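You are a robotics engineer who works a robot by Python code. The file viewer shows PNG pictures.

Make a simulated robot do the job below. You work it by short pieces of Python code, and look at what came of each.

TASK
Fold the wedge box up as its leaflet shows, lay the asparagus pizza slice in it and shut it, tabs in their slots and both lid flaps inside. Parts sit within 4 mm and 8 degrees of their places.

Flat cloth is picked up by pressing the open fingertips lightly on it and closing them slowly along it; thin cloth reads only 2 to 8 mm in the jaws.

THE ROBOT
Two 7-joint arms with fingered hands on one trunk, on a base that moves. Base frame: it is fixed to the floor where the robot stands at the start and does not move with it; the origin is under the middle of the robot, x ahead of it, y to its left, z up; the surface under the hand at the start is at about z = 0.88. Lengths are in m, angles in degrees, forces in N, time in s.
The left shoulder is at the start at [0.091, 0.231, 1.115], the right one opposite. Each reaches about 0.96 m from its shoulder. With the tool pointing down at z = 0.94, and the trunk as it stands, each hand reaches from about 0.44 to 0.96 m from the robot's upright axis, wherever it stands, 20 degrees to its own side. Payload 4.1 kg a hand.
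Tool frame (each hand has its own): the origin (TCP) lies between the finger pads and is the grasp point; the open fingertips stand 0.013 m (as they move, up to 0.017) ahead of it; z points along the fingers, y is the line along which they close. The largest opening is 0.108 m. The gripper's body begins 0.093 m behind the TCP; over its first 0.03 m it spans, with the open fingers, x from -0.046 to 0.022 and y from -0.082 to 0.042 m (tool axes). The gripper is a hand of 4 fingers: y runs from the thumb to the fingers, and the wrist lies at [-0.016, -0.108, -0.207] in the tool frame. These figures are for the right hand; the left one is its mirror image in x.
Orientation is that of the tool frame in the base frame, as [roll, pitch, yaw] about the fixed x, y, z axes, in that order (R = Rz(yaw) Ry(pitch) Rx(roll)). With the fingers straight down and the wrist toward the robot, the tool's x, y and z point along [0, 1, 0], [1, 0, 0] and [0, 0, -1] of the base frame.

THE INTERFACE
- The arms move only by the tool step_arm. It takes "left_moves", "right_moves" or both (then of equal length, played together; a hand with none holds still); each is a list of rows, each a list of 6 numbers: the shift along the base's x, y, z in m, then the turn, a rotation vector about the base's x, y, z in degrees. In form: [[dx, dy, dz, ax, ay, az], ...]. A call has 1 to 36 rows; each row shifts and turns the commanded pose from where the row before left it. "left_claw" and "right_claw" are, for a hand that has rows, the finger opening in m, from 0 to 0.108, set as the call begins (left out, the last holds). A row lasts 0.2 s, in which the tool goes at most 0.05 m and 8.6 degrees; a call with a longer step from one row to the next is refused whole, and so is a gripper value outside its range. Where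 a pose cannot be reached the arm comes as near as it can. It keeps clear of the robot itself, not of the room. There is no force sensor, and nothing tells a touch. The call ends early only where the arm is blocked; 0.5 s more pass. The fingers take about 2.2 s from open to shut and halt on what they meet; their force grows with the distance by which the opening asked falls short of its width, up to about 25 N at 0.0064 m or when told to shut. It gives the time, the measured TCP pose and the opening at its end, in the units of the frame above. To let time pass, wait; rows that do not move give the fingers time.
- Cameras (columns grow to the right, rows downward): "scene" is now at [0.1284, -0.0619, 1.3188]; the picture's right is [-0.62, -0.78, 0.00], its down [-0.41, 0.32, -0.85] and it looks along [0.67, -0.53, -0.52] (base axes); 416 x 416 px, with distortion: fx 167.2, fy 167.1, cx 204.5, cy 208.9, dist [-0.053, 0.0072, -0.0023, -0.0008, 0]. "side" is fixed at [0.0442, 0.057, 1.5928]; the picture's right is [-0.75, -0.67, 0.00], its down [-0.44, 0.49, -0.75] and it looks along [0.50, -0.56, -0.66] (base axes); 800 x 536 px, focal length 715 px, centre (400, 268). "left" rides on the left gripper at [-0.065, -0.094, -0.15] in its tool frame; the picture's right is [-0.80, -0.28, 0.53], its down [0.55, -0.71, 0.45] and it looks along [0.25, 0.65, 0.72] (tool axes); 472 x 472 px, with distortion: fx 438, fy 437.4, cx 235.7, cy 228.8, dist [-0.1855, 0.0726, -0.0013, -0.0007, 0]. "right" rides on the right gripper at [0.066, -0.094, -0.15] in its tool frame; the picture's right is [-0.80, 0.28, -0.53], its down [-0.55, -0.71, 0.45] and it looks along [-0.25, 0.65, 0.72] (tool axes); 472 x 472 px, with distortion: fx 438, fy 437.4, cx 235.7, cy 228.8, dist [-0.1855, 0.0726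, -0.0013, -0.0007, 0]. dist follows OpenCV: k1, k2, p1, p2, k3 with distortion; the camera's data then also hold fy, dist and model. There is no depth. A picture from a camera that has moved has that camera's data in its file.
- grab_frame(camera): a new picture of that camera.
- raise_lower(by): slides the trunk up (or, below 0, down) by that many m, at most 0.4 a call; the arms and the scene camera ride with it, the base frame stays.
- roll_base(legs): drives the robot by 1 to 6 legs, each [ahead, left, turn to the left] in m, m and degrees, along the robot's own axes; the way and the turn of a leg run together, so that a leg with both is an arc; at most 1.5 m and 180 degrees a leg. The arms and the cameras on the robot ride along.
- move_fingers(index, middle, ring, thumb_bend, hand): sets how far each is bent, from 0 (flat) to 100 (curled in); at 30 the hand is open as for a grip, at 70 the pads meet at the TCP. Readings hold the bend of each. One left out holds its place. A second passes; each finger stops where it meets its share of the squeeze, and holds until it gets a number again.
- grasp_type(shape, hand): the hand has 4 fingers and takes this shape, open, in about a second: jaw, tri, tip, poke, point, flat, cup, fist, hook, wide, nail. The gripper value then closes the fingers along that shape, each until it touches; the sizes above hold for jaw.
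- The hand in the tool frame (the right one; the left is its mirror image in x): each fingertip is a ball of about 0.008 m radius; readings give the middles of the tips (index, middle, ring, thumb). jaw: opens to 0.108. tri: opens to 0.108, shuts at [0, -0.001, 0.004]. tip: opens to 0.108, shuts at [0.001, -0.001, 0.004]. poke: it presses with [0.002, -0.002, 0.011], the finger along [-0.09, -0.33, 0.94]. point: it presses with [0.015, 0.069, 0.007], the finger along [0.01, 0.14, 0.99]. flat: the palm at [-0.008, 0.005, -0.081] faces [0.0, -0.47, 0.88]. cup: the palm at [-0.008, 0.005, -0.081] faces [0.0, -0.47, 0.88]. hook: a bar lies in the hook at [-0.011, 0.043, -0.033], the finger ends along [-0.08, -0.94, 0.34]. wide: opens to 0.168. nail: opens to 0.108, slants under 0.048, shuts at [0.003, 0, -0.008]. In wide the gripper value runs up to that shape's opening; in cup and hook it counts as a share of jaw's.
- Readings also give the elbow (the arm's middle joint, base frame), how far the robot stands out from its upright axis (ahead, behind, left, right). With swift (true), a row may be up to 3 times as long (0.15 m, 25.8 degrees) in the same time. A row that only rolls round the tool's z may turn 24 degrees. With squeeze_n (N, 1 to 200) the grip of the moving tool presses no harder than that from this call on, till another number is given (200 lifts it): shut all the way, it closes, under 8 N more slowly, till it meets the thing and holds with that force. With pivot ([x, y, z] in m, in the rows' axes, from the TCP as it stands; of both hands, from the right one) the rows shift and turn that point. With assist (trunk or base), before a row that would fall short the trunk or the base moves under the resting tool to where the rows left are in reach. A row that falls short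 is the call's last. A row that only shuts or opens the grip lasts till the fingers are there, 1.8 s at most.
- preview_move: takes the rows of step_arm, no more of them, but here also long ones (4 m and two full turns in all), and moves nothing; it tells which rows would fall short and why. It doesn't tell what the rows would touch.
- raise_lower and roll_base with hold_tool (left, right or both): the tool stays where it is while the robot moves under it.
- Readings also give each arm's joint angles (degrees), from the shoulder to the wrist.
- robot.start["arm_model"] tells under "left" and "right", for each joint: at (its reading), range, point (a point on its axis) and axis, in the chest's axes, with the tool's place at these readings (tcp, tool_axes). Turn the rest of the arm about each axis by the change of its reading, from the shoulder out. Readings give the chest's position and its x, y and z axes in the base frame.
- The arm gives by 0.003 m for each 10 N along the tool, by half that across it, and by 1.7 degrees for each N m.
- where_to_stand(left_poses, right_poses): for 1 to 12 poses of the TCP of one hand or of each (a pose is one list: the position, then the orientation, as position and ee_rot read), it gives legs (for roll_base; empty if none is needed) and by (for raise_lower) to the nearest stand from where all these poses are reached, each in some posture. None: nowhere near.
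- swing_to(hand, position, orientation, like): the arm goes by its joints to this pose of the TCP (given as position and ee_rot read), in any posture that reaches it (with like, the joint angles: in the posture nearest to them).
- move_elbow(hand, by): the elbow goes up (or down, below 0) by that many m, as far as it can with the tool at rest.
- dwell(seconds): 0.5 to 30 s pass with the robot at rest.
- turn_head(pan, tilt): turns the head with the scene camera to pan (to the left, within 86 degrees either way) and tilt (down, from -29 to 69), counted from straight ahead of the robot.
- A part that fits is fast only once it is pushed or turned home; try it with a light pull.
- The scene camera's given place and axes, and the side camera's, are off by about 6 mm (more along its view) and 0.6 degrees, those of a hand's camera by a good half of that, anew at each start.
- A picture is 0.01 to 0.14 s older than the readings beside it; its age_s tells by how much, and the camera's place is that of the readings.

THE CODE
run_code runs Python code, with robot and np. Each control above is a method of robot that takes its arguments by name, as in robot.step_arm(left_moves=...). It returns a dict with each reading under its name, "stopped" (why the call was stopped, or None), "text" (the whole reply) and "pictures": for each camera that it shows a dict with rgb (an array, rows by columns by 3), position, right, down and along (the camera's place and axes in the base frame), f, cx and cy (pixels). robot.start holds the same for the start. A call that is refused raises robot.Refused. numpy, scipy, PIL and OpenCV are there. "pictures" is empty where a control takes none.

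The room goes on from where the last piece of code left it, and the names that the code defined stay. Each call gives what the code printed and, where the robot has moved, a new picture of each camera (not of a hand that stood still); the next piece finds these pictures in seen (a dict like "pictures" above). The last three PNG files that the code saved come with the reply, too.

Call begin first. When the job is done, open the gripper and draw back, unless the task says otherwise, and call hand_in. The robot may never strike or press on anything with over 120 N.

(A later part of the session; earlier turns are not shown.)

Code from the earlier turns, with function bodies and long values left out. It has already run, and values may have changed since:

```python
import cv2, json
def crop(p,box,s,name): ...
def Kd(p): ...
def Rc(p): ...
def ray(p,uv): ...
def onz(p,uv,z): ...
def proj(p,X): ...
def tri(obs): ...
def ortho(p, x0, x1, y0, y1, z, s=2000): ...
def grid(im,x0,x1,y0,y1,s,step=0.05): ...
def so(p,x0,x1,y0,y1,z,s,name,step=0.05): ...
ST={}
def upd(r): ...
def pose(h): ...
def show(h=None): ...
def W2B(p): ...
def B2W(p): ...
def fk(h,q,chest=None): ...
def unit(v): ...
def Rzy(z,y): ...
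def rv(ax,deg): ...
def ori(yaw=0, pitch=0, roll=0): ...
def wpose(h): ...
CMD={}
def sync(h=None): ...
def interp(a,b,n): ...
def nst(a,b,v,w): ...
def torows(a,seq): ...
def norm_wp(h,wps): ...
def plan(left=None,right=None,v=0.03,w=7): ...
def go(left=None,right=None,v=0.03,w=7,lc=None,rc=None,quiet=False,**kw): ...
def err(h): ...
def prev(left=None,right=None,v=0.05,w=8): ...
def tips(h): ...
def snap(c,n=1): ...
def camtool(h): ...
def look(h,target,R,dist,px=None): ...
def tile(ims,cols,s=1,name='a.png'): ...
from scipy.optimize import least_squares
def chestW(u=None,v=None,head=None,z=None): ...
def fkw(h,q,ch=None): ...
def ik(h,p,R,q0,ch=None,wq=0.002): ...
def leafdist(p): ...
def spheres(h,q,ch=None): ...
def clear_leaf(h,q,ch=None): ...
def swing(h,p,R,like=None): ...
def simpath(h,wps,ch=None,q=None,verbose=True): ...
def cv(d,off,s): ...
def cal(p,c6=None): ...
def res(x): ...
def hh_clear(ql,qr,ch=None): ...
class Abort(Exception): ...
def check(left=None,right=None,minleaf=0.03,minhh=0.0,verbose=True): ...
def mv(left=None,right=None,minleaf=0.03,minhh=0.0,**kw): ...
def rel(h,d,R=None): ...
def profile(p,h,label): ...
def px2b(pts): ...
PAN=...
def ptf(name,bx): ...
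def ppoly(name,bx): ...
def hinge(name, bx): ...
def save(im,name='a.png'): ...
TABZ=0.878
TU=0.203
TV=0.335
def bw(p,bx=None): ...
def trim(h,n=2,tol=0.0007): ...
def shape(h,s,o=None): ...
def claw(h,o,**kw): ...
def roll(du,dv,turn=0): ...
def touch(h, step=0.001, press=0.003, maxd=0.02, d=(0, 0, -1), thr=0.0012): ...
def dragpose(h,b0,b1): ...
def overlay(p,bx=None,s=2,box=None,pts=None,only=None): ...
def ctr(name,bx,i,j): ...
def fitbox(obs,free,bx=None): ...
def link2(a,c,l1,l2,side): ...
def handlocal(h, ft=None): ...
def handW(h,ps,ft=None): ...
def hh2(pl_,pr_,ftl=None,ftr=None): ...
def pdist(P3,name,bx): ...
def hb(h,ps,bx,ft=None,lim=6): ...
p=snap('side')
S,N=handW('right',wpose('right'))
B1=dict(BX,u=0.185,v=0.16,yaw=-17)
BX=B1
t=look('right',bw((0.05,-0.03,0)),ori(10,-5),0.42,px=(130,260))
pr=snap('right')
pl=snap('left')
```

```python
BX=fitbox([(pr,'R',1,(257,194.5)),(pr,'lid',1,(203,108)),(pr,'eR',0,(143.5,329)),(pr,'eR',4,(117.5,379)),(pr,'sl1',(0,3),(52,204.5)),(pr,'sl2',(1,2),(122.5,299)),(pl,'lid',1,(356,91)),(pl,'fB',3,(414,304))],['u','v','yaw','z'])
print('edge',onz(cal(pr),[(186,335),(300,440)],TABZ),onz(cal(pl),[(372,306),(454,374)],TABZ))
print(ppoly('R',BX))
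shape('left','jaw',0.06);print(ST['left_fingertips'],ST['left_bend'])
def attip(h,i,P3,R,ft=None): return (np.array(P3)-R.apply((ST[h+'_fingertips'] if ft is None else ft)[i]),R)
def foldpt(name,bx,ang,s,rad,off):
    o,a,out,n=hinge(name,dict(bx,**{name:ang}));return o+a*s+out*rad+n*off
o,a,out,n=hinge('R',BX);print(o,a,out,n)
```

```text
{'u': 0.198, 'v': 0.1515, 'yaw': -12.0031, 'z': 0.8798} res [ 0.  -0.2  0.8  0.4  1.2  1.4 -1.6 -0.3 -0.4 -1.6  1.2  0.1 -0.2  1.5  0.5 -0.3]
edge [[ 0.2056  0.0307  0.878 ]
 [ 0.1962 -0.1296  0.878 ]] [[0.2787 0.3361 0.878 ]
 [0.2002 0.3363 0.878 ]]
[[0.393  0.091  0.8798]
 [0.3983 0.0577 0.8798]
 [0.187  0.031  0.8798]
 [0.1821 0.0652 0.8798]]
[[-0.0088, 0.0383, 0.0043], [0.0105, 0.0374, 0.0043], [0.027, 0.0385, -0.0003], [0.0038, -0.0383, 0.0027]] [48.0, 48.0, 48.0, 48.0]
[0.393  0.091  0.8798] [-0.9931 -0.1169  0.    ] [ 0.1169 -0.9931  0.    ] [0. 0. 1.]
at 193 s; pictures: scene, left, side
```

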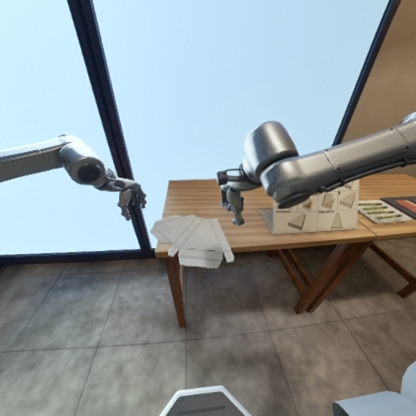

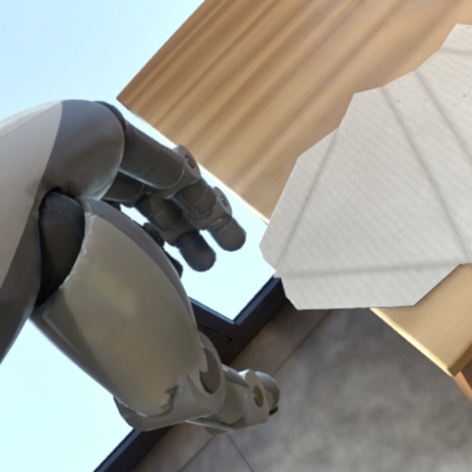

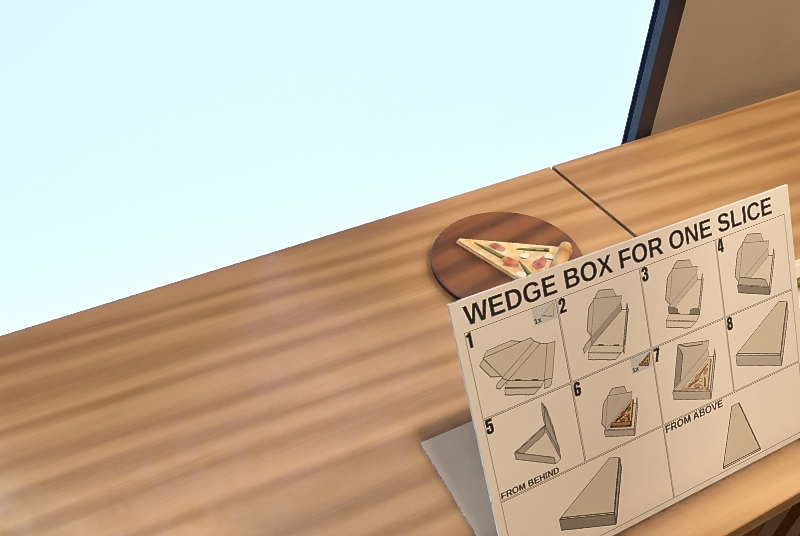

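```python
B1=dict(BX,u=BX['u']-0.014)
Rl=ori(-42,0.5);Rr=ori(78,20)
hold=(bw((0.105,0.012,0.0135),B1),Rl)
print('left',hb('left',hold,dict(B1,R=125),lim=15))
def sweepR(bx,angs,s=0.199,rad=0.026): return [attip('right',3,foldpt('R',bx,a,s,rad,-0.010),Rr) for a in angs]
for a in(-15,0,30,60,90,110,130):
    ps=sweepR(B1,[a])[0];print(a,ps[0],hb('right',ps,dict(B1,R=max(a,0))),hh2(hold,ps))
p0=bw((0.105,0.012,0))
w0=sweepR(B1,[-15])[0];pre=(w0[0]+[-0.01,-0.04,0],Rr)
print(check(right=[(pre[0]+[0,0,0.12],Rr),pre]+sweepR(B1,[-15,30,60,90,125])))
mv(right=(pre[0]+[0,0,0.12],Rr))
mv(left=[(p0+[0,0,0.08],Rl),(p0+[0,0,0.02],Rl)]);trim('left');err('left')
touch('left',press=0.0035)
```

```text
left {'base': {'f1tip': 2, 'f0tip': 2, 'ttip': 2}, 'R': {'f0m': -9, 'f0d': -8, 'f1m': -2}, 'table': {'f1tip': 3}}
-15 [0.1889 0.0785 0.8655] {'base': {'f0m': 6}, 'R': {'tm': 3, 'f0m': 5, 'f0d': 6}, 'eR': {'tm': 5}} (70, 'palm', 'palm')
0 [0.1893 0.075  0.8719] {'R': {'td': 0, 'ttip': 2}, 'eR': {'td': 4}} (70, 'palm', 'palm')
30 [0.1895 0.0735 0.8862] {'R': {'ttip': 2, 'td': 4}} (69, 'palm', 'palm')
60 [0.1888 0.0794 0.8994] {'R': {'ttip': 2}} (60, 'cam', 'palm')
90 [0.1875 0.0909 0.9079] {'R': {'ttip': 2}} (45, 'cam', 'palm')
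110 [0.1864 0.1004 0.9097] {'R': {'ttip': 2}} (36, 'cam', 'palm')
130 [0.1852 0.1099 0.9082] {'R': {'ttip': 2}} (30, 'cam', 'palm')
check ok leaf 0.110 hh 0.211 ik 0.0 {'right': [77, 65, -89, 119, 110, -15, -30]} 
True
right at [0.1801 0.0376 0.9858] err mm [ 1.1 -0.9  0.3] deg [ 0.2 -0.2 -0.3] bend [93.0, 93.0, 95.0, 28.0] elb [-0.08 -0.36  1.24] q [ 78  77 -79 120 129 -28 -43]
left at [0.3029 0.1418 0.9007] err mm [-0.3  0.4  0.9] deg [ 0.2  0.1 -0.2] bend [48.0, 48.0, 48.0, 48.0] elb [0.08 0.51 1.17] q [  81   35  -78   76 -104   47 -160]
left at [0.3029 0.1432 0.8978] err mm [-0.3  1.8 -2. ] deg [-0.5 -0.1  0.2] bend [48.0, 48.0, 48.0, 48.0] elb [0.07 0.52 1.16] q [  81   35  -78   76 -104   46 -159]
touch [np.float64(1.4)] tips z [0.8925 0.8916 0.8962 0.8921]
at 201 s; pictures: scene, right, left, side
```

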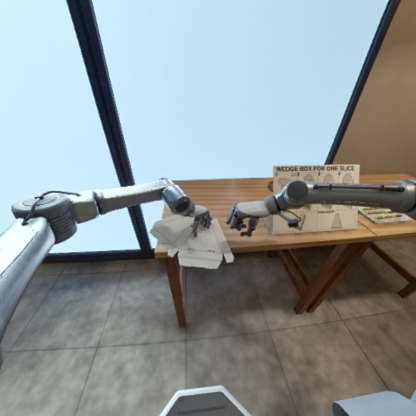

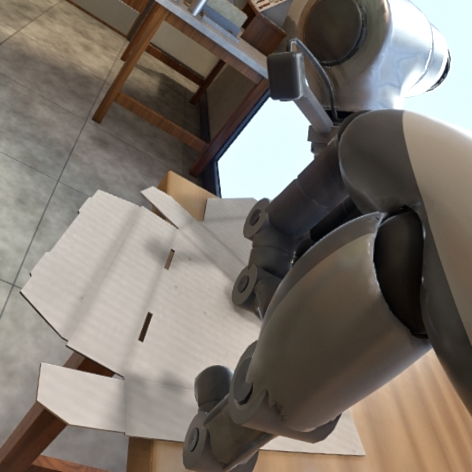

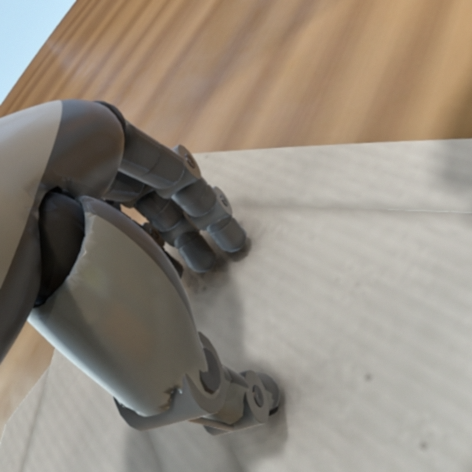

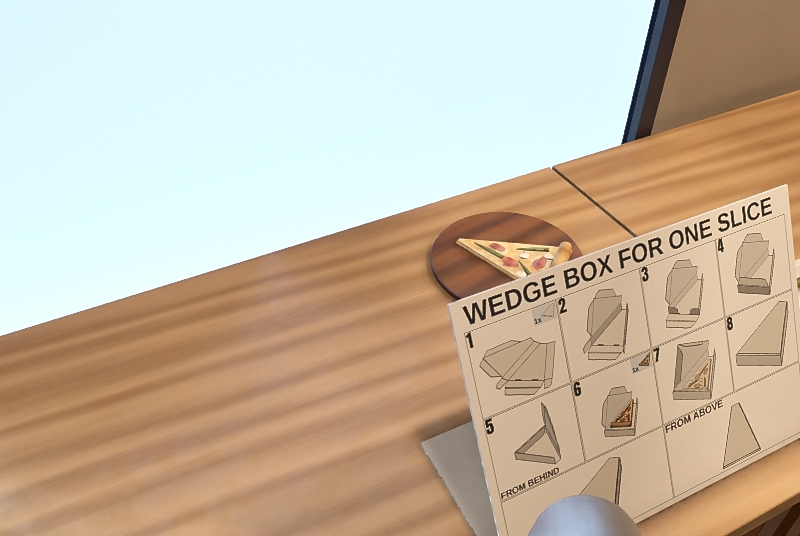

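```python
def press(h,depth=0.0035,d=(0,0,-1),maxd=0.02,step=0.002):
    d=unit(d);log=[];tot=0
    while tot<maxd:
        lag=-(wpose(h)[0]-CMD[h][0])@d;log.append(round(float(lag)*1000,1))
        if lag>depth-0.0003: break
        s_=max(min(step,depth-lag+0.0003),0.0008);go(**{h:rel(h,d*s_)},quiet=True);tot+=s_
    print('press',log,'tips z',tips(h)[:,2],ST[h+'_bend'])
print(hb('left',(bw((0.092,0.03,0.0135),B1),Rl),dict(B1,R=125),lim=15))
p0=bw((0.092,0.03,0))
mv(left=[rel('left',(0,0,0.006)),(p0+[0,0,0.022],Rl),(p0+[0,0,0.016],Rl)],v=0.008)
press('left',0.004)
mv(left=rel('left',(-0.016,0,0)),v=0.003)
pr=snap('right');pl=snap('left')
tile([overlay(pr,B1,1.5),overlay(pl,B1,1.5)],2)
```

```text
{'base': {'f1tip': 2, 'f0tip': 2, 'ttip': 2}, 'R': {'f0m': 10, 'f0d': 11}, 'L': {'f2tip': 7, 'ttip': 9, 'f2d': 11}, 'table': {'f1tip': 3}}
left at [0.2937 0.1616 0.8951] err mm [-0.5 -0.1 -0.7] deg [-0.5 -0.1  0.3] bend [48.0, 48.0, 48.0, 48.0] elb [0.07 0.54 1.17] q [  80   38  -78   80 -105   46 -158]
press [-0.7, 0.3, 2.6, 4.2] tips z [0.8903 0.8903 0.8948 0.8911] [48.0, 48.0, 48.0, 46.0]
left at [0.2778 0.1615 0.8946] err mm [-0.4 -0.2  4.5] deg [-0.2  0.1  0. ] bend [48.0, 48.0, 48.0, 49.0] elb [0.07 0.54 1.17] q [  80   39  -78   83 -106   46 -156]
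at 205 s; pictures: scene, left, side, a.png
```

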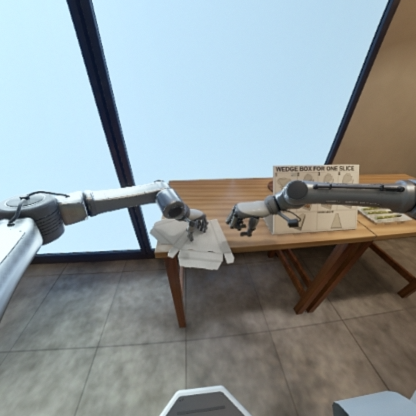

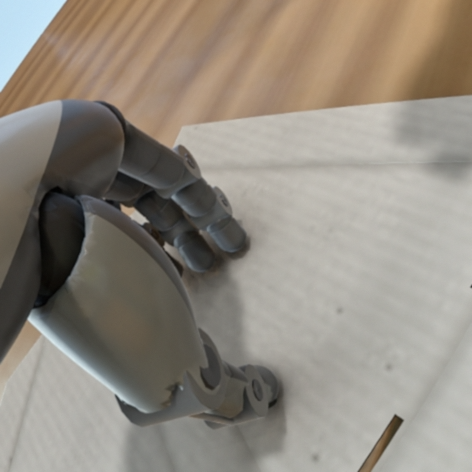

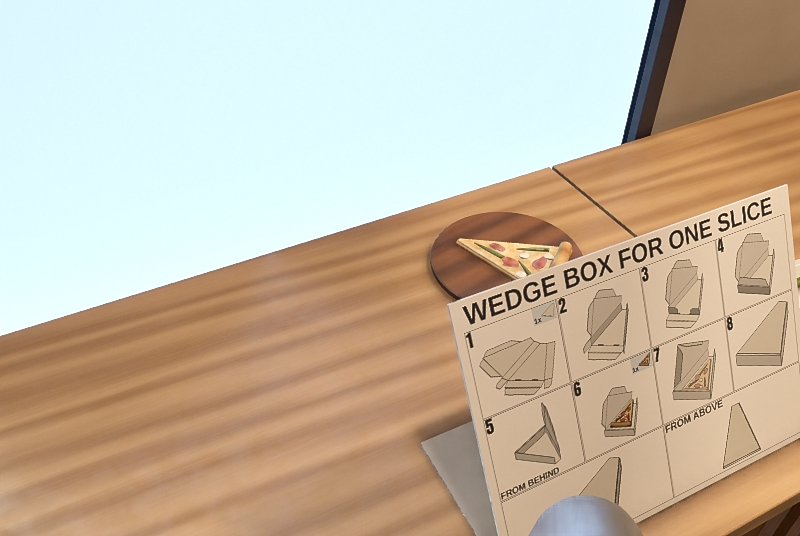

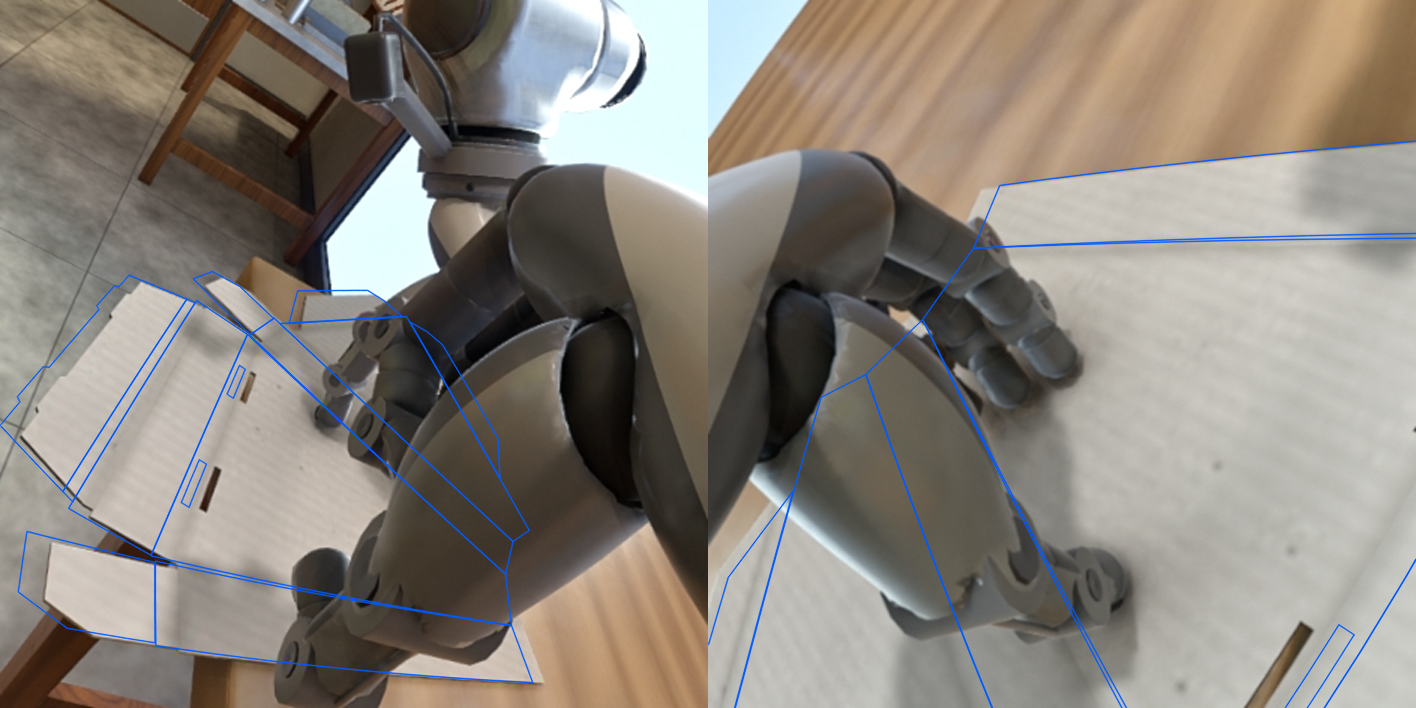

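```python
BX=fitbox([(pr,'R',1,(362,455)),(pr,'eR',0,(118,377.5)),(pr,'eR',4,(33,362)),(pr,'sl2',(1,2),(136,340)),(pl,'R',1,(182,126)),(pl,'sl1',(1,2),(398.5,417))],['u','v','yaw'])
print('edge',onz(cal(pr),[(155,440),(154,468)],TABZ),ppoly('R',BX)[2:])
w0=sweepR(BX,[-15],s=0.204)[0];print(w0[0]+Rr.apply(ST['right_fingertips'][3]),hb('right',w0,BX))
pre=(w0[0]+[-0.012,-0.035,0],Rr)
mv(right=[(pre[0]+[0,0,0.04],Rr),pre],v=0.02);trim('right')
mv(right=w0,v=0.008)
mv(right=sweepR(BX,[-5,5,15,25],s=0.204)+sweepR(BX,[35],s=0.200)+sweepR(BX,[45],s=0.195),v=0.004)
print(ST['right_fingertips'][3]);err('left')
pr=snap('right');pl=snap('left')
tile([overlay(pr,dict(BX,R=45),1.5),overlay(pl,dict(BX,R=45),1.5)],2)
```

```text
{'u': 0.1929, 'v': 0.1529, 'yaw': -11.559} res [-0.6 -2.  -0.2 -0.   2.  -3.5  0.  -0.7  0.6  0.6  1.  -3.2]
edge [[0.2054 0.0342 0.878 ]
 [0.2055 0.0176 0.878 ]] [[0.1828 0.0324 0.8798]
 [0.1777 0.0665 0.8798]]
[0.1888 0.0462 0.8634] {'base': {'f0m': 6}, 'R': {'tm': 4, 'f0m': 5, 'f0d': 6}, 'eR': {'tm': 4}}
right at [0.182  0.0445 0.8664] err mm [0.3 0.2 0.9] deg [ 0.2 -0.1 -0.2] bend [93.0, 93.0, 95.0, 28.0] elb [-0.06 -0.35  1.18] q [ 69  70 -83 116 126 -21 -51]
right at [0.1947 0.081  0.8643] err mm [ 1.   1.7 -1.2] deg [0.3 0.  0.2] bend [93.0, 93.0, 95.0, 28.0] elb [-0.03 -0.32  1.18] q [ 72  64 -86 113 123 -18 -47]
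right at [0.203  0.078  0.8912] err mm [ 0.   0.5 -2. ] deg [0.5 0.1 0.3] bend [93.0, 93.0, 95.0, 24.0] elb [-0.03 -0.33  1.19] q [ 73  65 -84 113 124 -21 -46]
[-0.0017, -0.0343, -0.0078]
left at [0.2768 0.1604 0.8955] err mm [-1.4 -1.4  5.4] deg [-0.6 -0.2  0.2] bend [49.0, 49.0, 48.0, 48.0] elb [0.06 0.55 1.17] q [  81   39  -80   83 -106   45 -154]
at 214 s; pictures: scene, right, side, a.png
```

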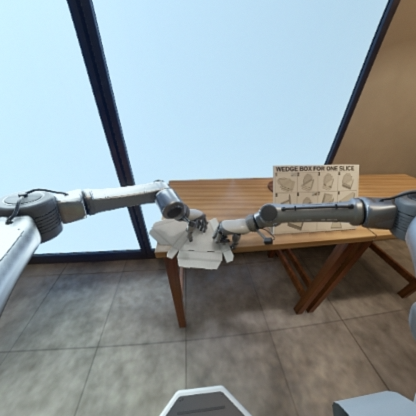

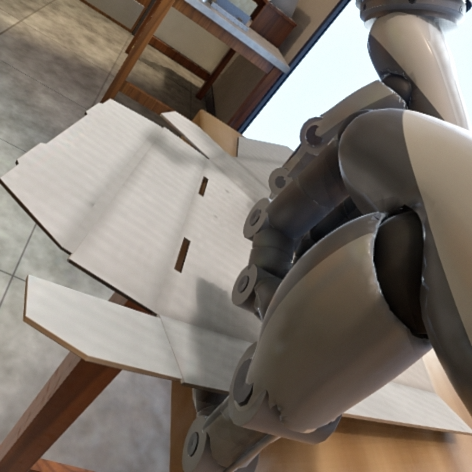

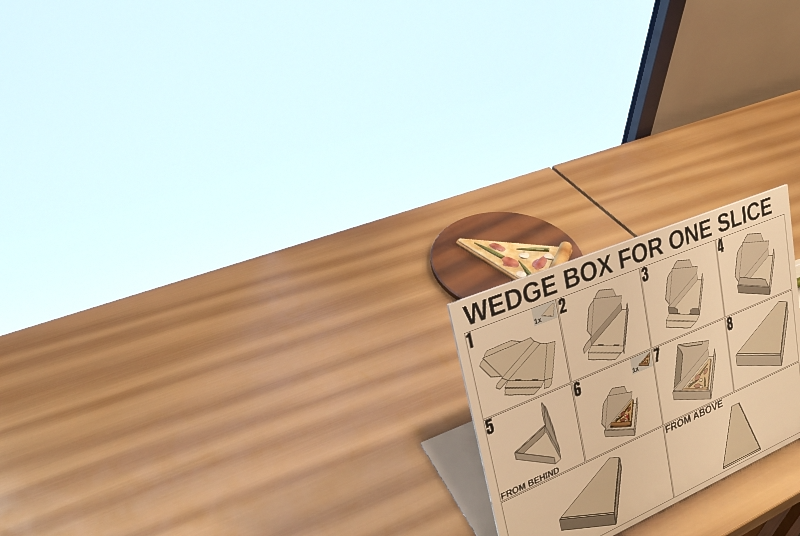

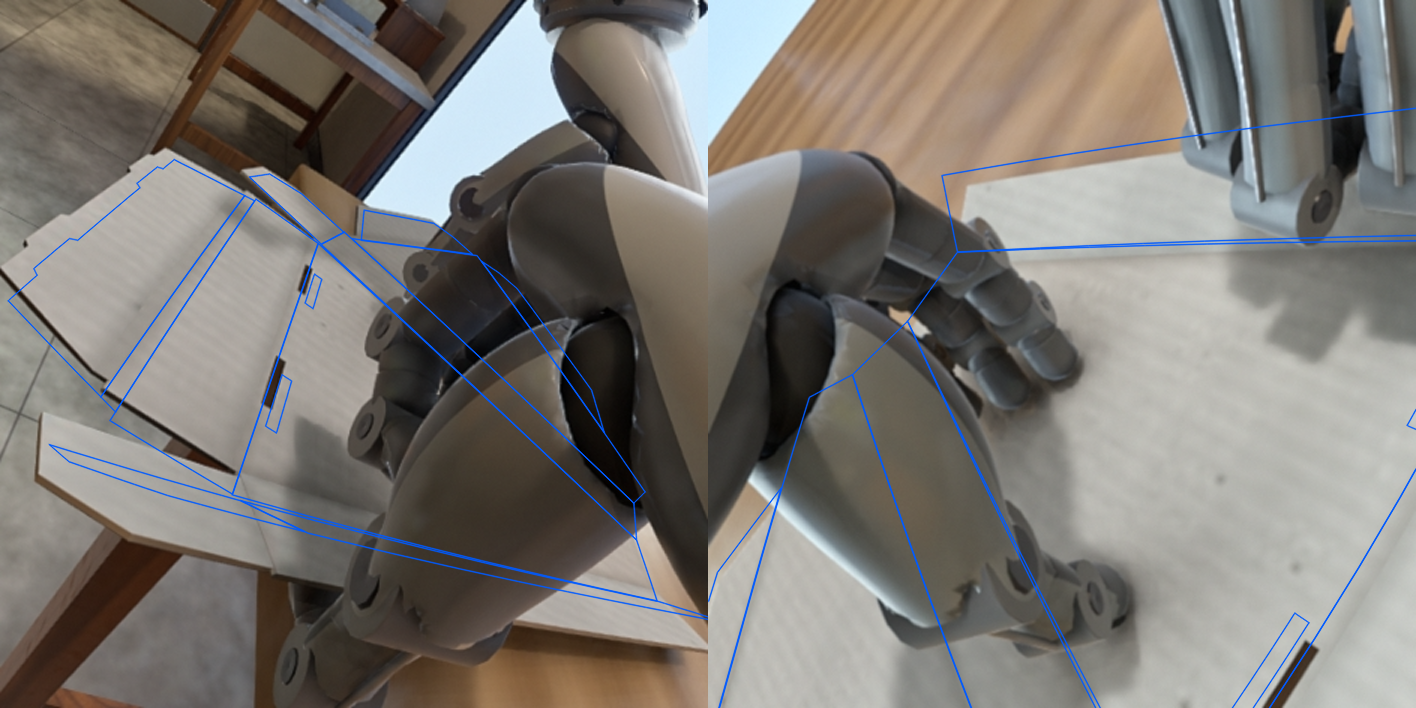

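```python
b=fitbox([(pr,'eR',4,(28,275)),(pr,'eR',3,(25,317)),(pr,'eR',2,(85,355)),(pr,'eR',0,(160,316)),(pr,'sl2',(1,2),(178,270)),(pr,'sl1',(1,2),(200,195)),(pl,'R',1,(173,124)),(pl,'sl1',(1,2),(402.5,430))],['u','v','yaw','z','rx','ry','R'],dict(BX,R=15))
print(ppoly('base',b));print(tips('right')[3],tips('left'))
```

```text
{'u': 0.1884, 'v': 0.1575, 'yaw': -11.4167, 'z': 0.8816, 'rx': -2.1107, 'ry': -0.1478, 'R': 13.486} res [ 0.8 -1.4  1.8  1.1  0.4  0.4 -3.5 -1.  -1.4 -0.1 -0.1 -0.1 -0.6 -0.5 -0.2 -1.1]
[[0.2054 0.2417 0.8784]
 [0.1713 0.0728 0.8848]
 [0.384  0.099  0.8828]
 [0.3914 0.1356 0.8814]]
[0.1976 0.0436 0.8865] [[0.2991 0.1295 0.8919]
 [0.3108 0.1435 0.892 ]
 [0.3235 0.1548 0.8963]
 [0.2503 0.1884 0.892 ]]
at 214 s; pictures: none, as the robot has not moved
```

```python
FT_HOOK=np.array([[0.0037,-0.0162,-0.0478],[-0.0108,-0.0033,-0.0511],[-0.027,-0.0081,-0.0586],[-0.0021,-0.0321,-0.0095]])
go(left=rel('left',(0,0,-0.0015)))
def sweepR(bx,angs,s=0.199,rad=0.026,off=-0.007): return [attip('right',3,foldpt('R',bx,a,s,rad,off),Rr,FT_HOOK) for a in angs]
W=sweepR(b,[25,35,45,55,65],s=0.19,rad=0.025)
print([np.round(w[0]+Rr.apply(FT_HOOK[3]),4) for w in W],CMD['right'][0]+Rr.apply(FT_HOOK[3]))
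mv(right=W[1:],v=0.003)
print(tips('right')[3]);err('left')
pr=snap('right');pl=snap('left')
tile([overlay(pr,dict(b,R=55),1.5),overlay(pl,dict(b,R=55),1.5)],2)
```

```text
left at [0.2767 0.1603 0.8955] err mm [-1.5 -1.4  6.9] deg [-0.5 -0.2  0.3] bend [49.0, 49.0, 48.0, 48.0] elb [0.06 0.55 1.17] q [  81   39  -80   83 -106   45 -154]
[array([0.1989, 0.0497, 0.8897]), array([0.1988, 0.051 , 0.8941]), array([0.1985, 0.053 , 0.8981]), array([0.1982, 0.0556, 0.9018]), array([0.1978, 0.0589, 0.9049])] [0.1981 0.0444 0.8911]
right at [0.2031 0.0936 0.9061] err mm [ 0.4  1.6 -0.8] deg [0.5 0.1 0.3] bend [93.0, 93.0, 95.0, 22.0] elb [-0.02 -0.32  1.2 ] q [ 76  65 -86 114 122 -19 -41]
[0.1984 0.0577 0.9017]
left at [0.277  0.1601 0.8951] err mm [-1.2 -1.6  6.5] deg [-0.5  0.   0.2] bend [49.0, 49.0, 48.0, 48.0] elb [0.07 0.54 1.17] q [  81   39  -80   83 -106   45 -155]
at 216 s; pictures: scene, right, side, a.png
```

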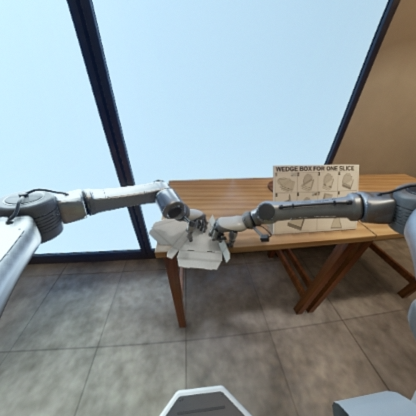

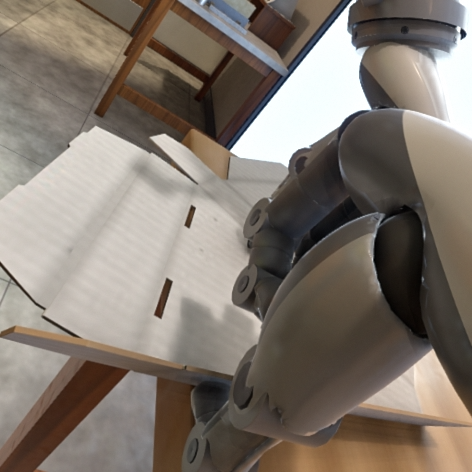

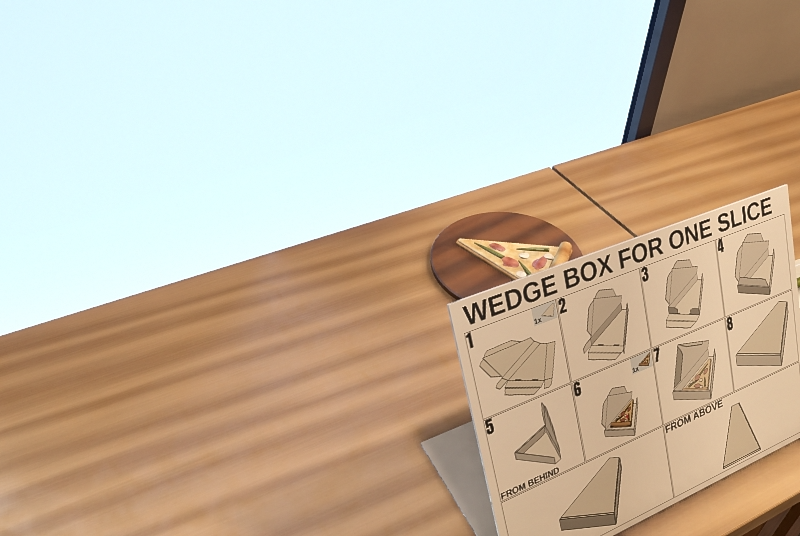

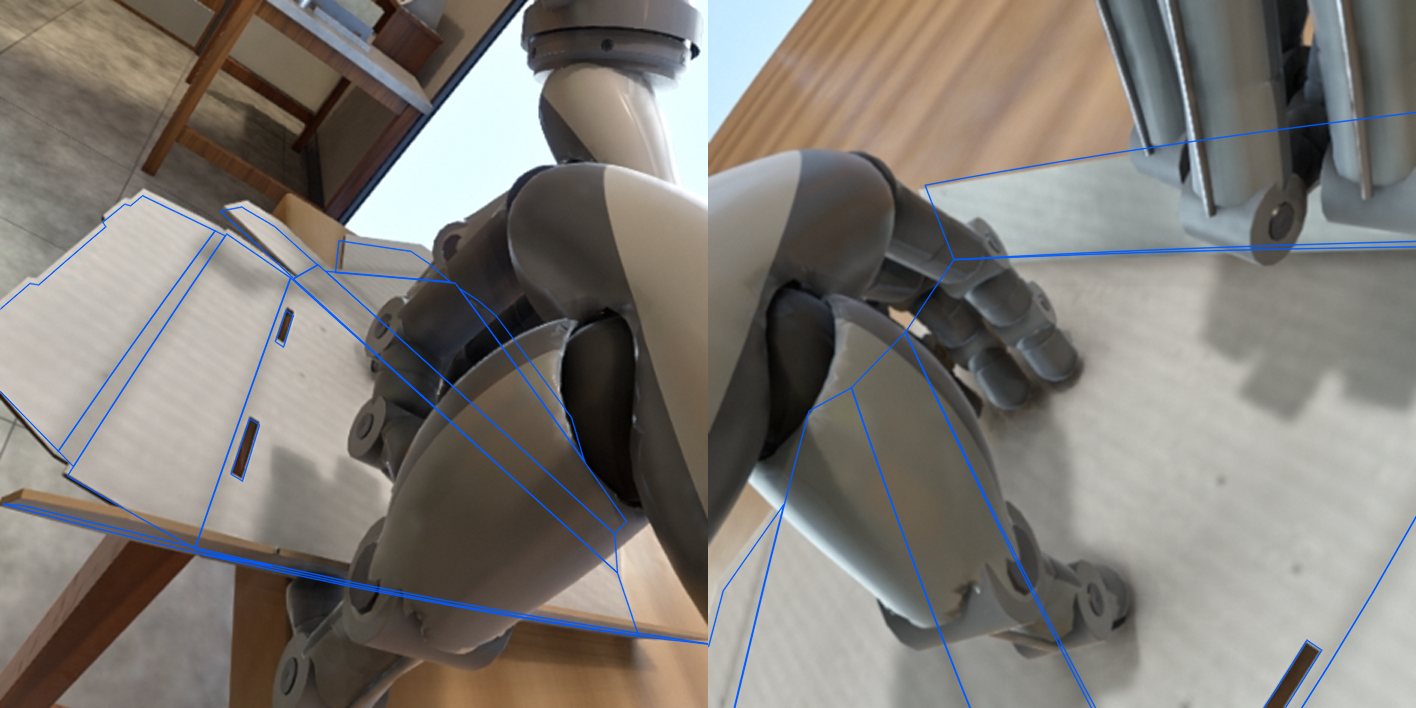

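```python
b2=dict(b,rx=-1.2,z=0.881)
W=[sweepR(b2,[a],s=s_,rad=0.026)[0] for a,s_ in((75,0.186),(85,0.182),(95,0.178),(105,0.175))]
print([hh2(wpose('left'),w) for w in W])
mv(right=W,v=0.003)
print(tips('right')[3]);pr1=snap('right');pl1=snap('left')
mv(right=sweepR(b2,[90,75,55],s=0.175,rad=0.026,off=-0.011),v=0.005);upd(robot.dwell(seconds=2))
pr=snap('right');pl=snap('left')
tile([overlay(pr1,dict(b2,R=100),1.3),overlay(pl1,dict(b2,R=100),1.3),overlay(pr,dict(b2,R=75),1.3),overlay(pl,dict(b2,R=75),1.3)],2)
```

```text
[(47, 'palm', 'f2p'), (41, 'palm', 'f2p'), (35, 'palm', 'f2p'), (30, 'palm', 'f2p')]
check FAIL leaf 0.136 hh -0.007 ik 0.0 {'right': [78, 62, -87, 111, 121, -19, -40]} 
Traceback (most recent call last):
  File "code35", line 5, in <module>
    mv(right=W,v=0.003)
    ~~^^^^^^^^^^^^^^^^^
  File "code20", line 4, in mv
    if not check(left,right,minleaf,minhh,verbose=False): raise Abort()
                                                          ^^^^^^^^^^^^^
Abort
at 216 s; pictures: scene, side
```

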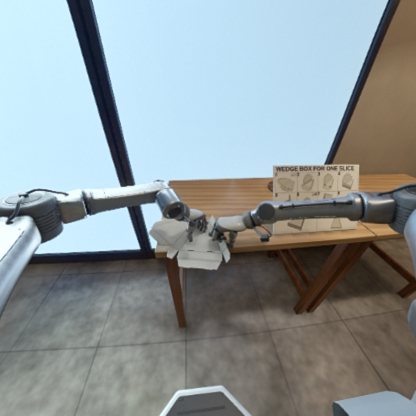

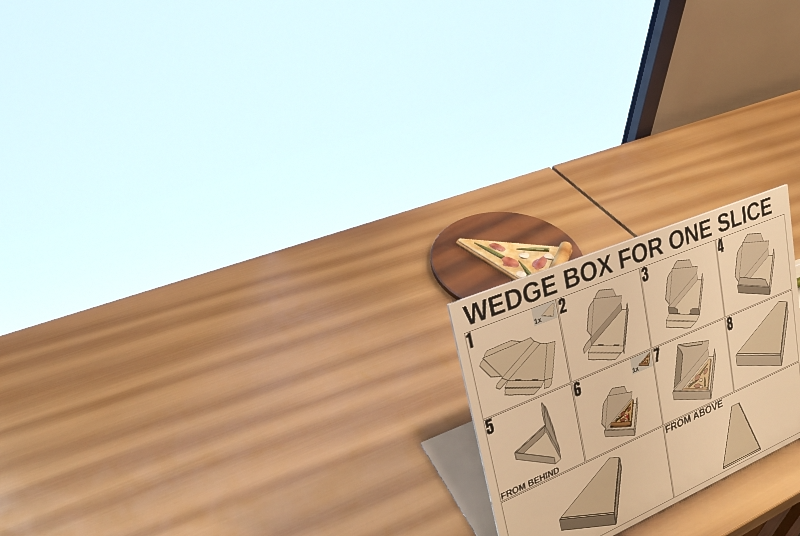

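```python
def allsph(h,q,ps,L):
    S=L.copy();S[:,:3]=ps[0]+ps[1].apply(S[:,:3]);A=np.array([np.r_[p,r] for p,r in spheres(h,q)[:20]]);return np.vstack([S,A])
def check(left=None,right=None,minleaf=0.03,minhh=0.0,verbose=True):
    seq=plan(left,right,0.03,8);n=len(next(iter(seq.values())))
    q={h:np.array(ST[h+'_joint angles'],float) for h in('left','right')};L={h:handlocal(h)[0] for h in q};ps={h:wpose(h) for h in q};ml=9;mh=9;me=0
    for i in range(n):
        for h in seq:
            ps[h]=seq[h][i];q[h],e1,e2=ik(h,*ps[h],q[h]);me=max(me,e1,e2);ml=min(ml,clear_leaf(h,q[h]))
        A,B=[allsph(h,q[h],ps[h],L[h]) for h in('left','right')]
        mh=min(mh,(np.linalg.norm(A[:,None,:3]-B[None,:,:3],axis=2)-A[:,3:4]-B[None,:,3]).min())
    idx=np.unique(np.linspace(0,n-1,min(n,36)).round().astype(int))
    txt=robot.preview_move(**{h+'_moves':torows(CMD[h],[seq[h][i] for i in idx]) for h in seq})['text']
    ok=('fall short' not in txt) and ml>minleaf and mh>minhh
    if verbose or not ok: print('check ok' if ok else 'check FAIL','leaf %.3f hh %.3f ik %.1f'%(ml,mh,me),{h:np.round(q[h]).astype(int).tolist() for h in seq},txt.split('\n')[0][:300] if 'short' in txt else '')
    return ok
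mv(right=W,v=0.003)
print(tips('right')[3]);pr1=snap('right');pl1=snap('left')
mv(right=sweepR(b2,[90,75,55],s=0.175,rad=0.026,off=-0.011),v=0.005);upd(robot.dwell(seconds=2))
pr=snap('right');pl=snap('left')
tile([overlay(pr1,dict(b2,R=100),1.3),overlay(pl1,dict(b2,R=100),1.3),overlay(pr,dict(b2,R=75),1.3),overlay(pl,dict(b2,R=75),1.3)],2)
```

```text
right at [0.217  0.1119 0.913 ] err mm [1.6 1.5 1.4] deg [0.3 0.  0.2] bend [93.0, 93.0, 95.0, 22.0] elb [-0.01 -0.3   1.2 ] q [ 78  62 -87 112 121 -19 -39]
[0.2123 0.076  0.9087]
right at [0.2194 0.0883 0.8998] err mm [ 1.   1.8 -0.4] deg [0.3 0.  0.2] bend [93.0, 93.0, 95.0, 27.0] elb [-0.02 -0.32  1.19] q [ 74  64 -83 110 124 -22 -45]
at 222 s; pictures: scene, right, side, a.png
```

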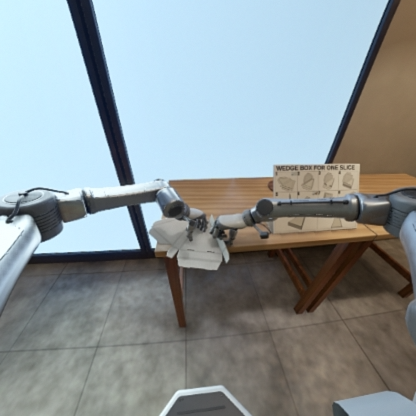

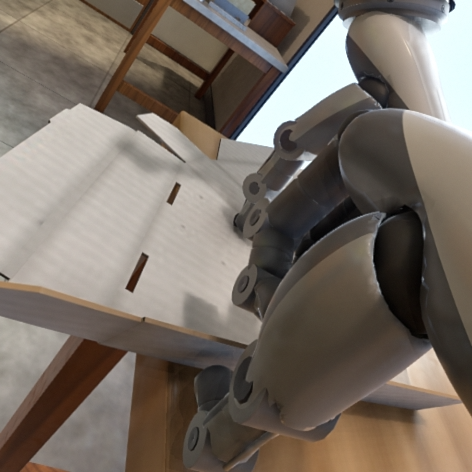

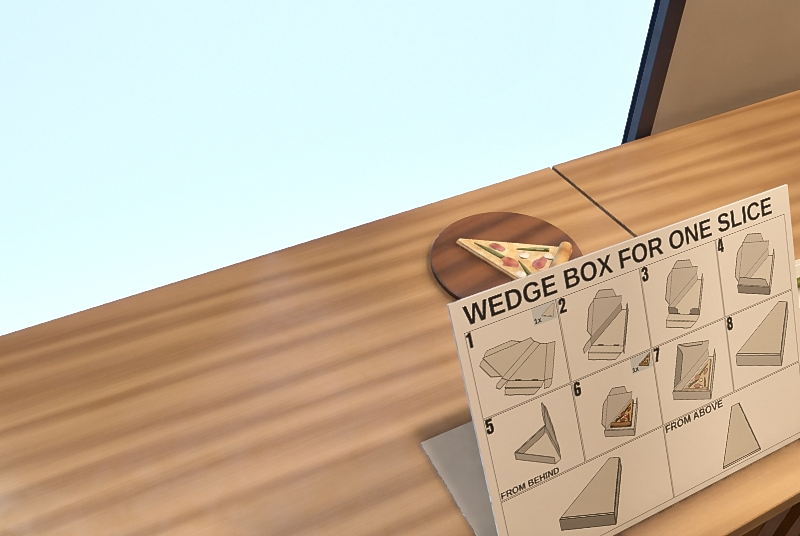

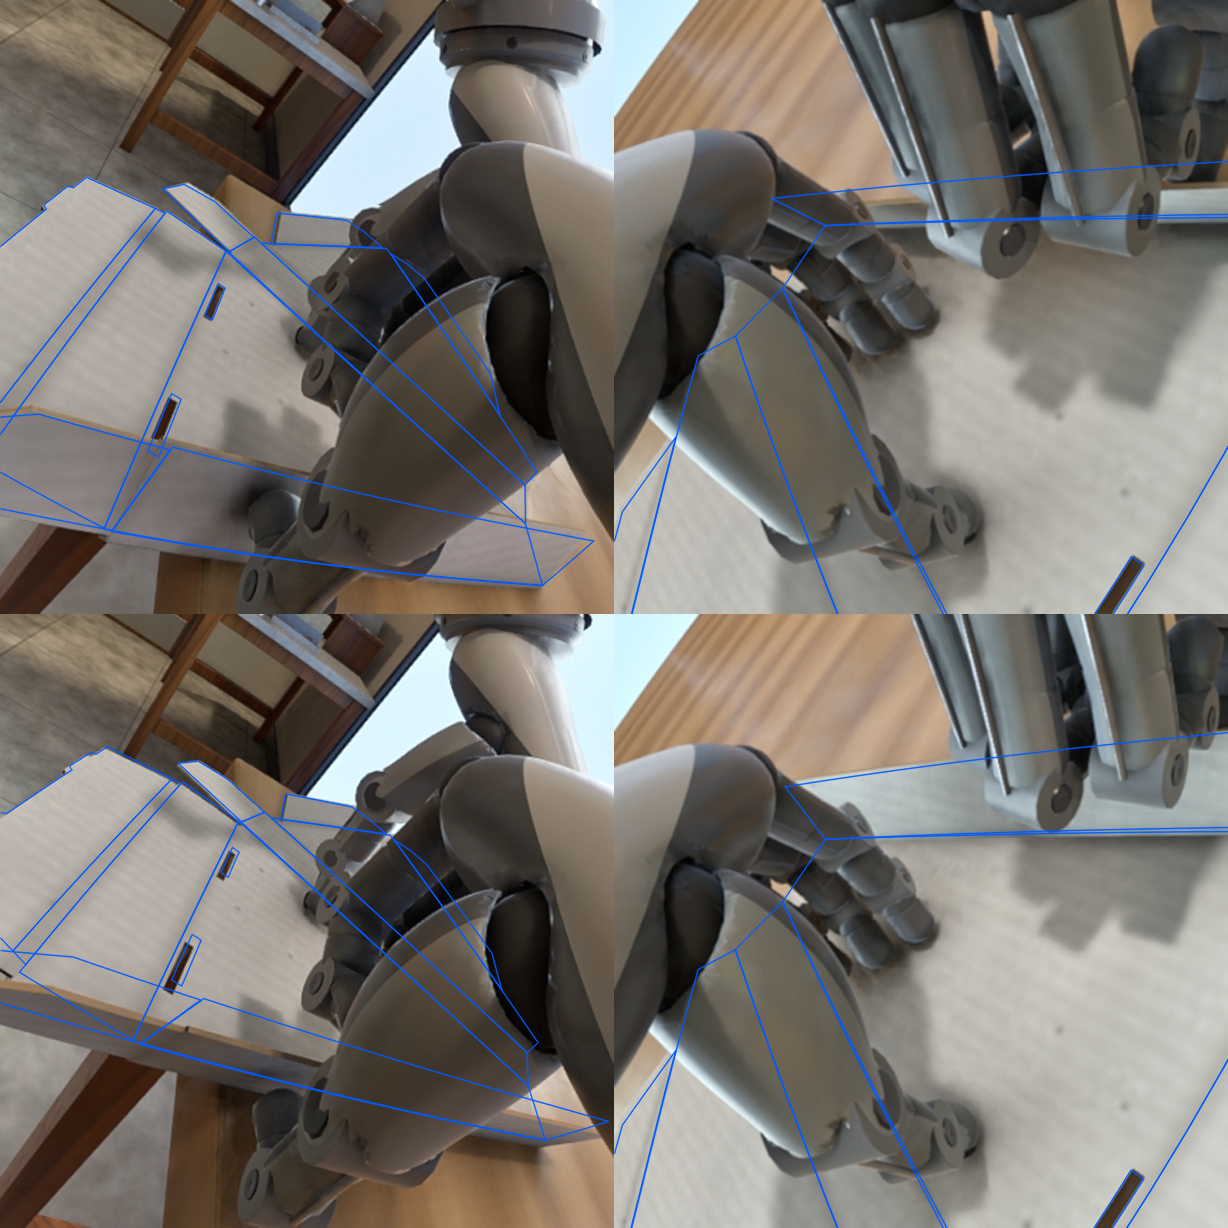

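```python
mv(right=rel('right',(0,-0.025,0.012)),v=0.006);upd(robot.dwell(seconds=3))
pr=snap('right');pl=snap('left')
b3=dict(b2,rx=0,ry=0,z=0.88,R=65)
tile([overlay(pr,b3,1.5),overlay(pl,b3,1.5)],2)
```

```text
right at [0.22   0.0631 0.9119] err mm [ 1.6  1.6 -0.3] deg [ 0.3 -0.1  0.2] bend [93.0, 93.0, 95.0, 27.0] elb [-0.04 -0.33  1.19] q [ 72  67 -79 110 127 -26 -48]
at 227 s; pictures: scene, right, side, a.png
```

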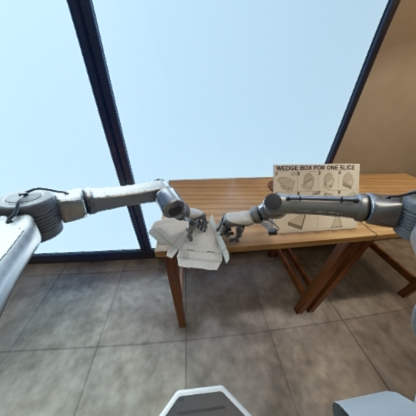

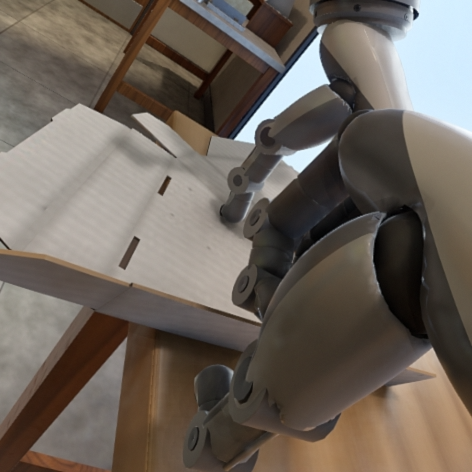

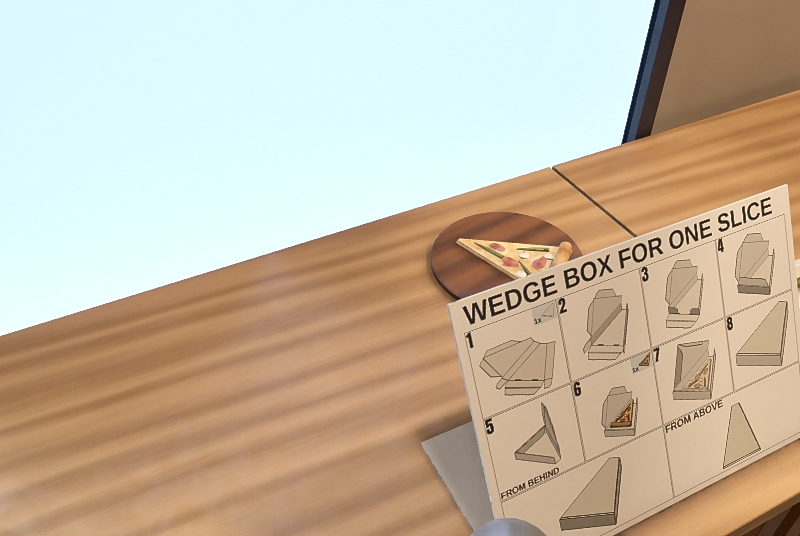

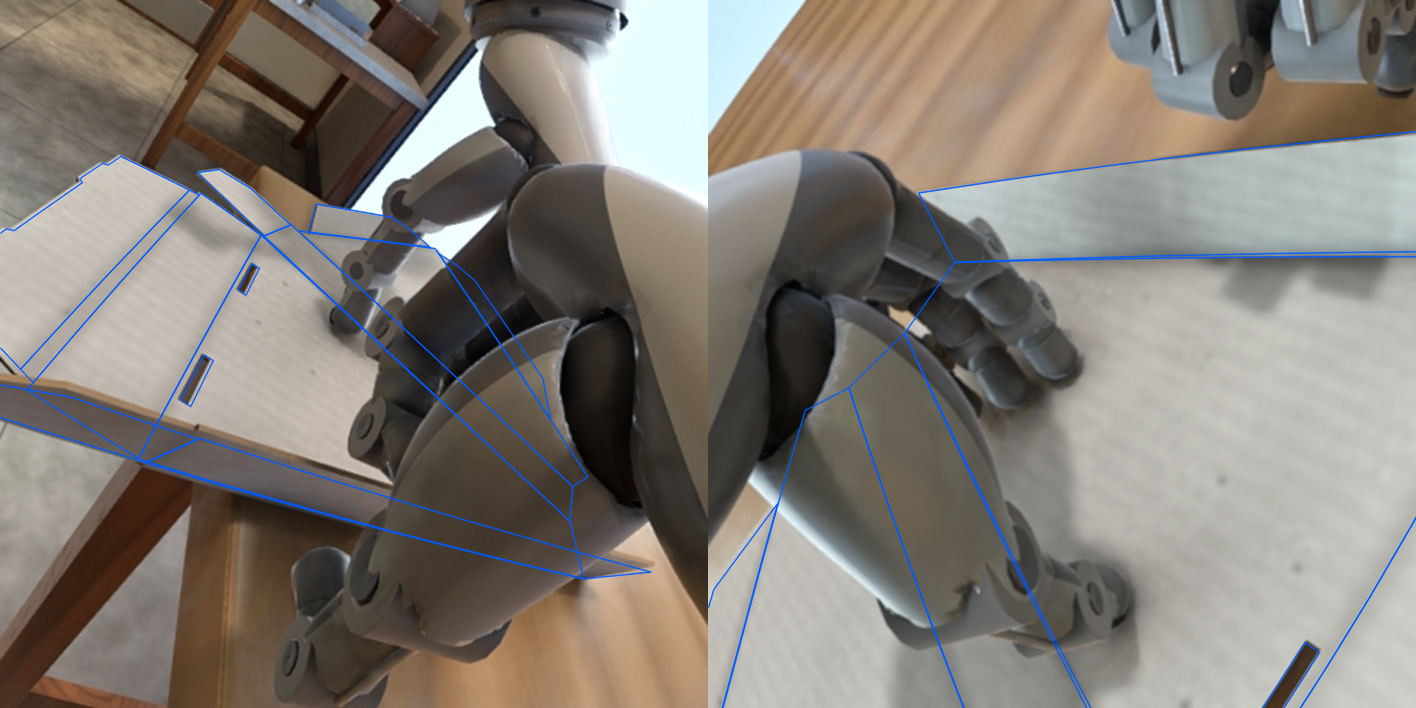

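```python
W=sweepR(b3,[60,75,90,100,110,120,128,134],s=0.18,rad=0.026,off=-0.007)
print([hh2(wpose('left'),w) for w in W[-2:]],hb('right',W[-1],dict(b3,R=130)),hb('left',wpose('left'),dict(b3,R=134)))
mv(right=W,v=0.004)
print(tips('right')[3]);pr1=snap('right');pl1=snap('left')
mv(right=sweepR(b3,[120,100,80],s=0.18,rad=0.026,off=-0.011)+[(sweepR(b3,[80],s=0.18)[0][0]+[0,-0.02,0.01],Rr)],v=0.006);upd(robot.dwell(seconds=2))
pr=snap('right');pl=snap('left')
tile([overlay(pr1,dict(b3,R=130),1.3),overlay(pl1,dict(b3,R=130),1.3),overlay(pr,dict(b3,R=90),1.3),overlay(pl,dict(b3,R=90),1.3)],2)
```

```text
[(28, 'palm', 'palm'), (26, 'palm', 'palm')] {'R': {'ttip': -4, 'td': 2}} {'base': {'f1tip': 3, 'f0tip': 4, 'ttip': 4}, 'R': {'f0m': -1, 'f0d': 0}, 'table': {'f1tip': 5}}
right at [0.21   0.1206 0.9079] err mm [ 1.3 -1.6  2.3] deg [-0.  -0.2 -0.2] bend [93.0, 93.0, 95.0, 21.0] elb [-0.   -0.29  1.22] q [ 81  61 -92 113 119 -15 -36]
[0.205  0.0822 0.9044]
right at [0.2121 0.0799 0.9159] err mm [ 0.3  2.  -0.5] deg [ 0.4  0.  -0.2] bend [93.0, 93.0, 95.0, 27.0] elb [-0.03 -0.32  1.2 ] q [ 74  66 -82 112 123 -23 -43]
at 235 s; pictures: scene, right, side, a.png
```

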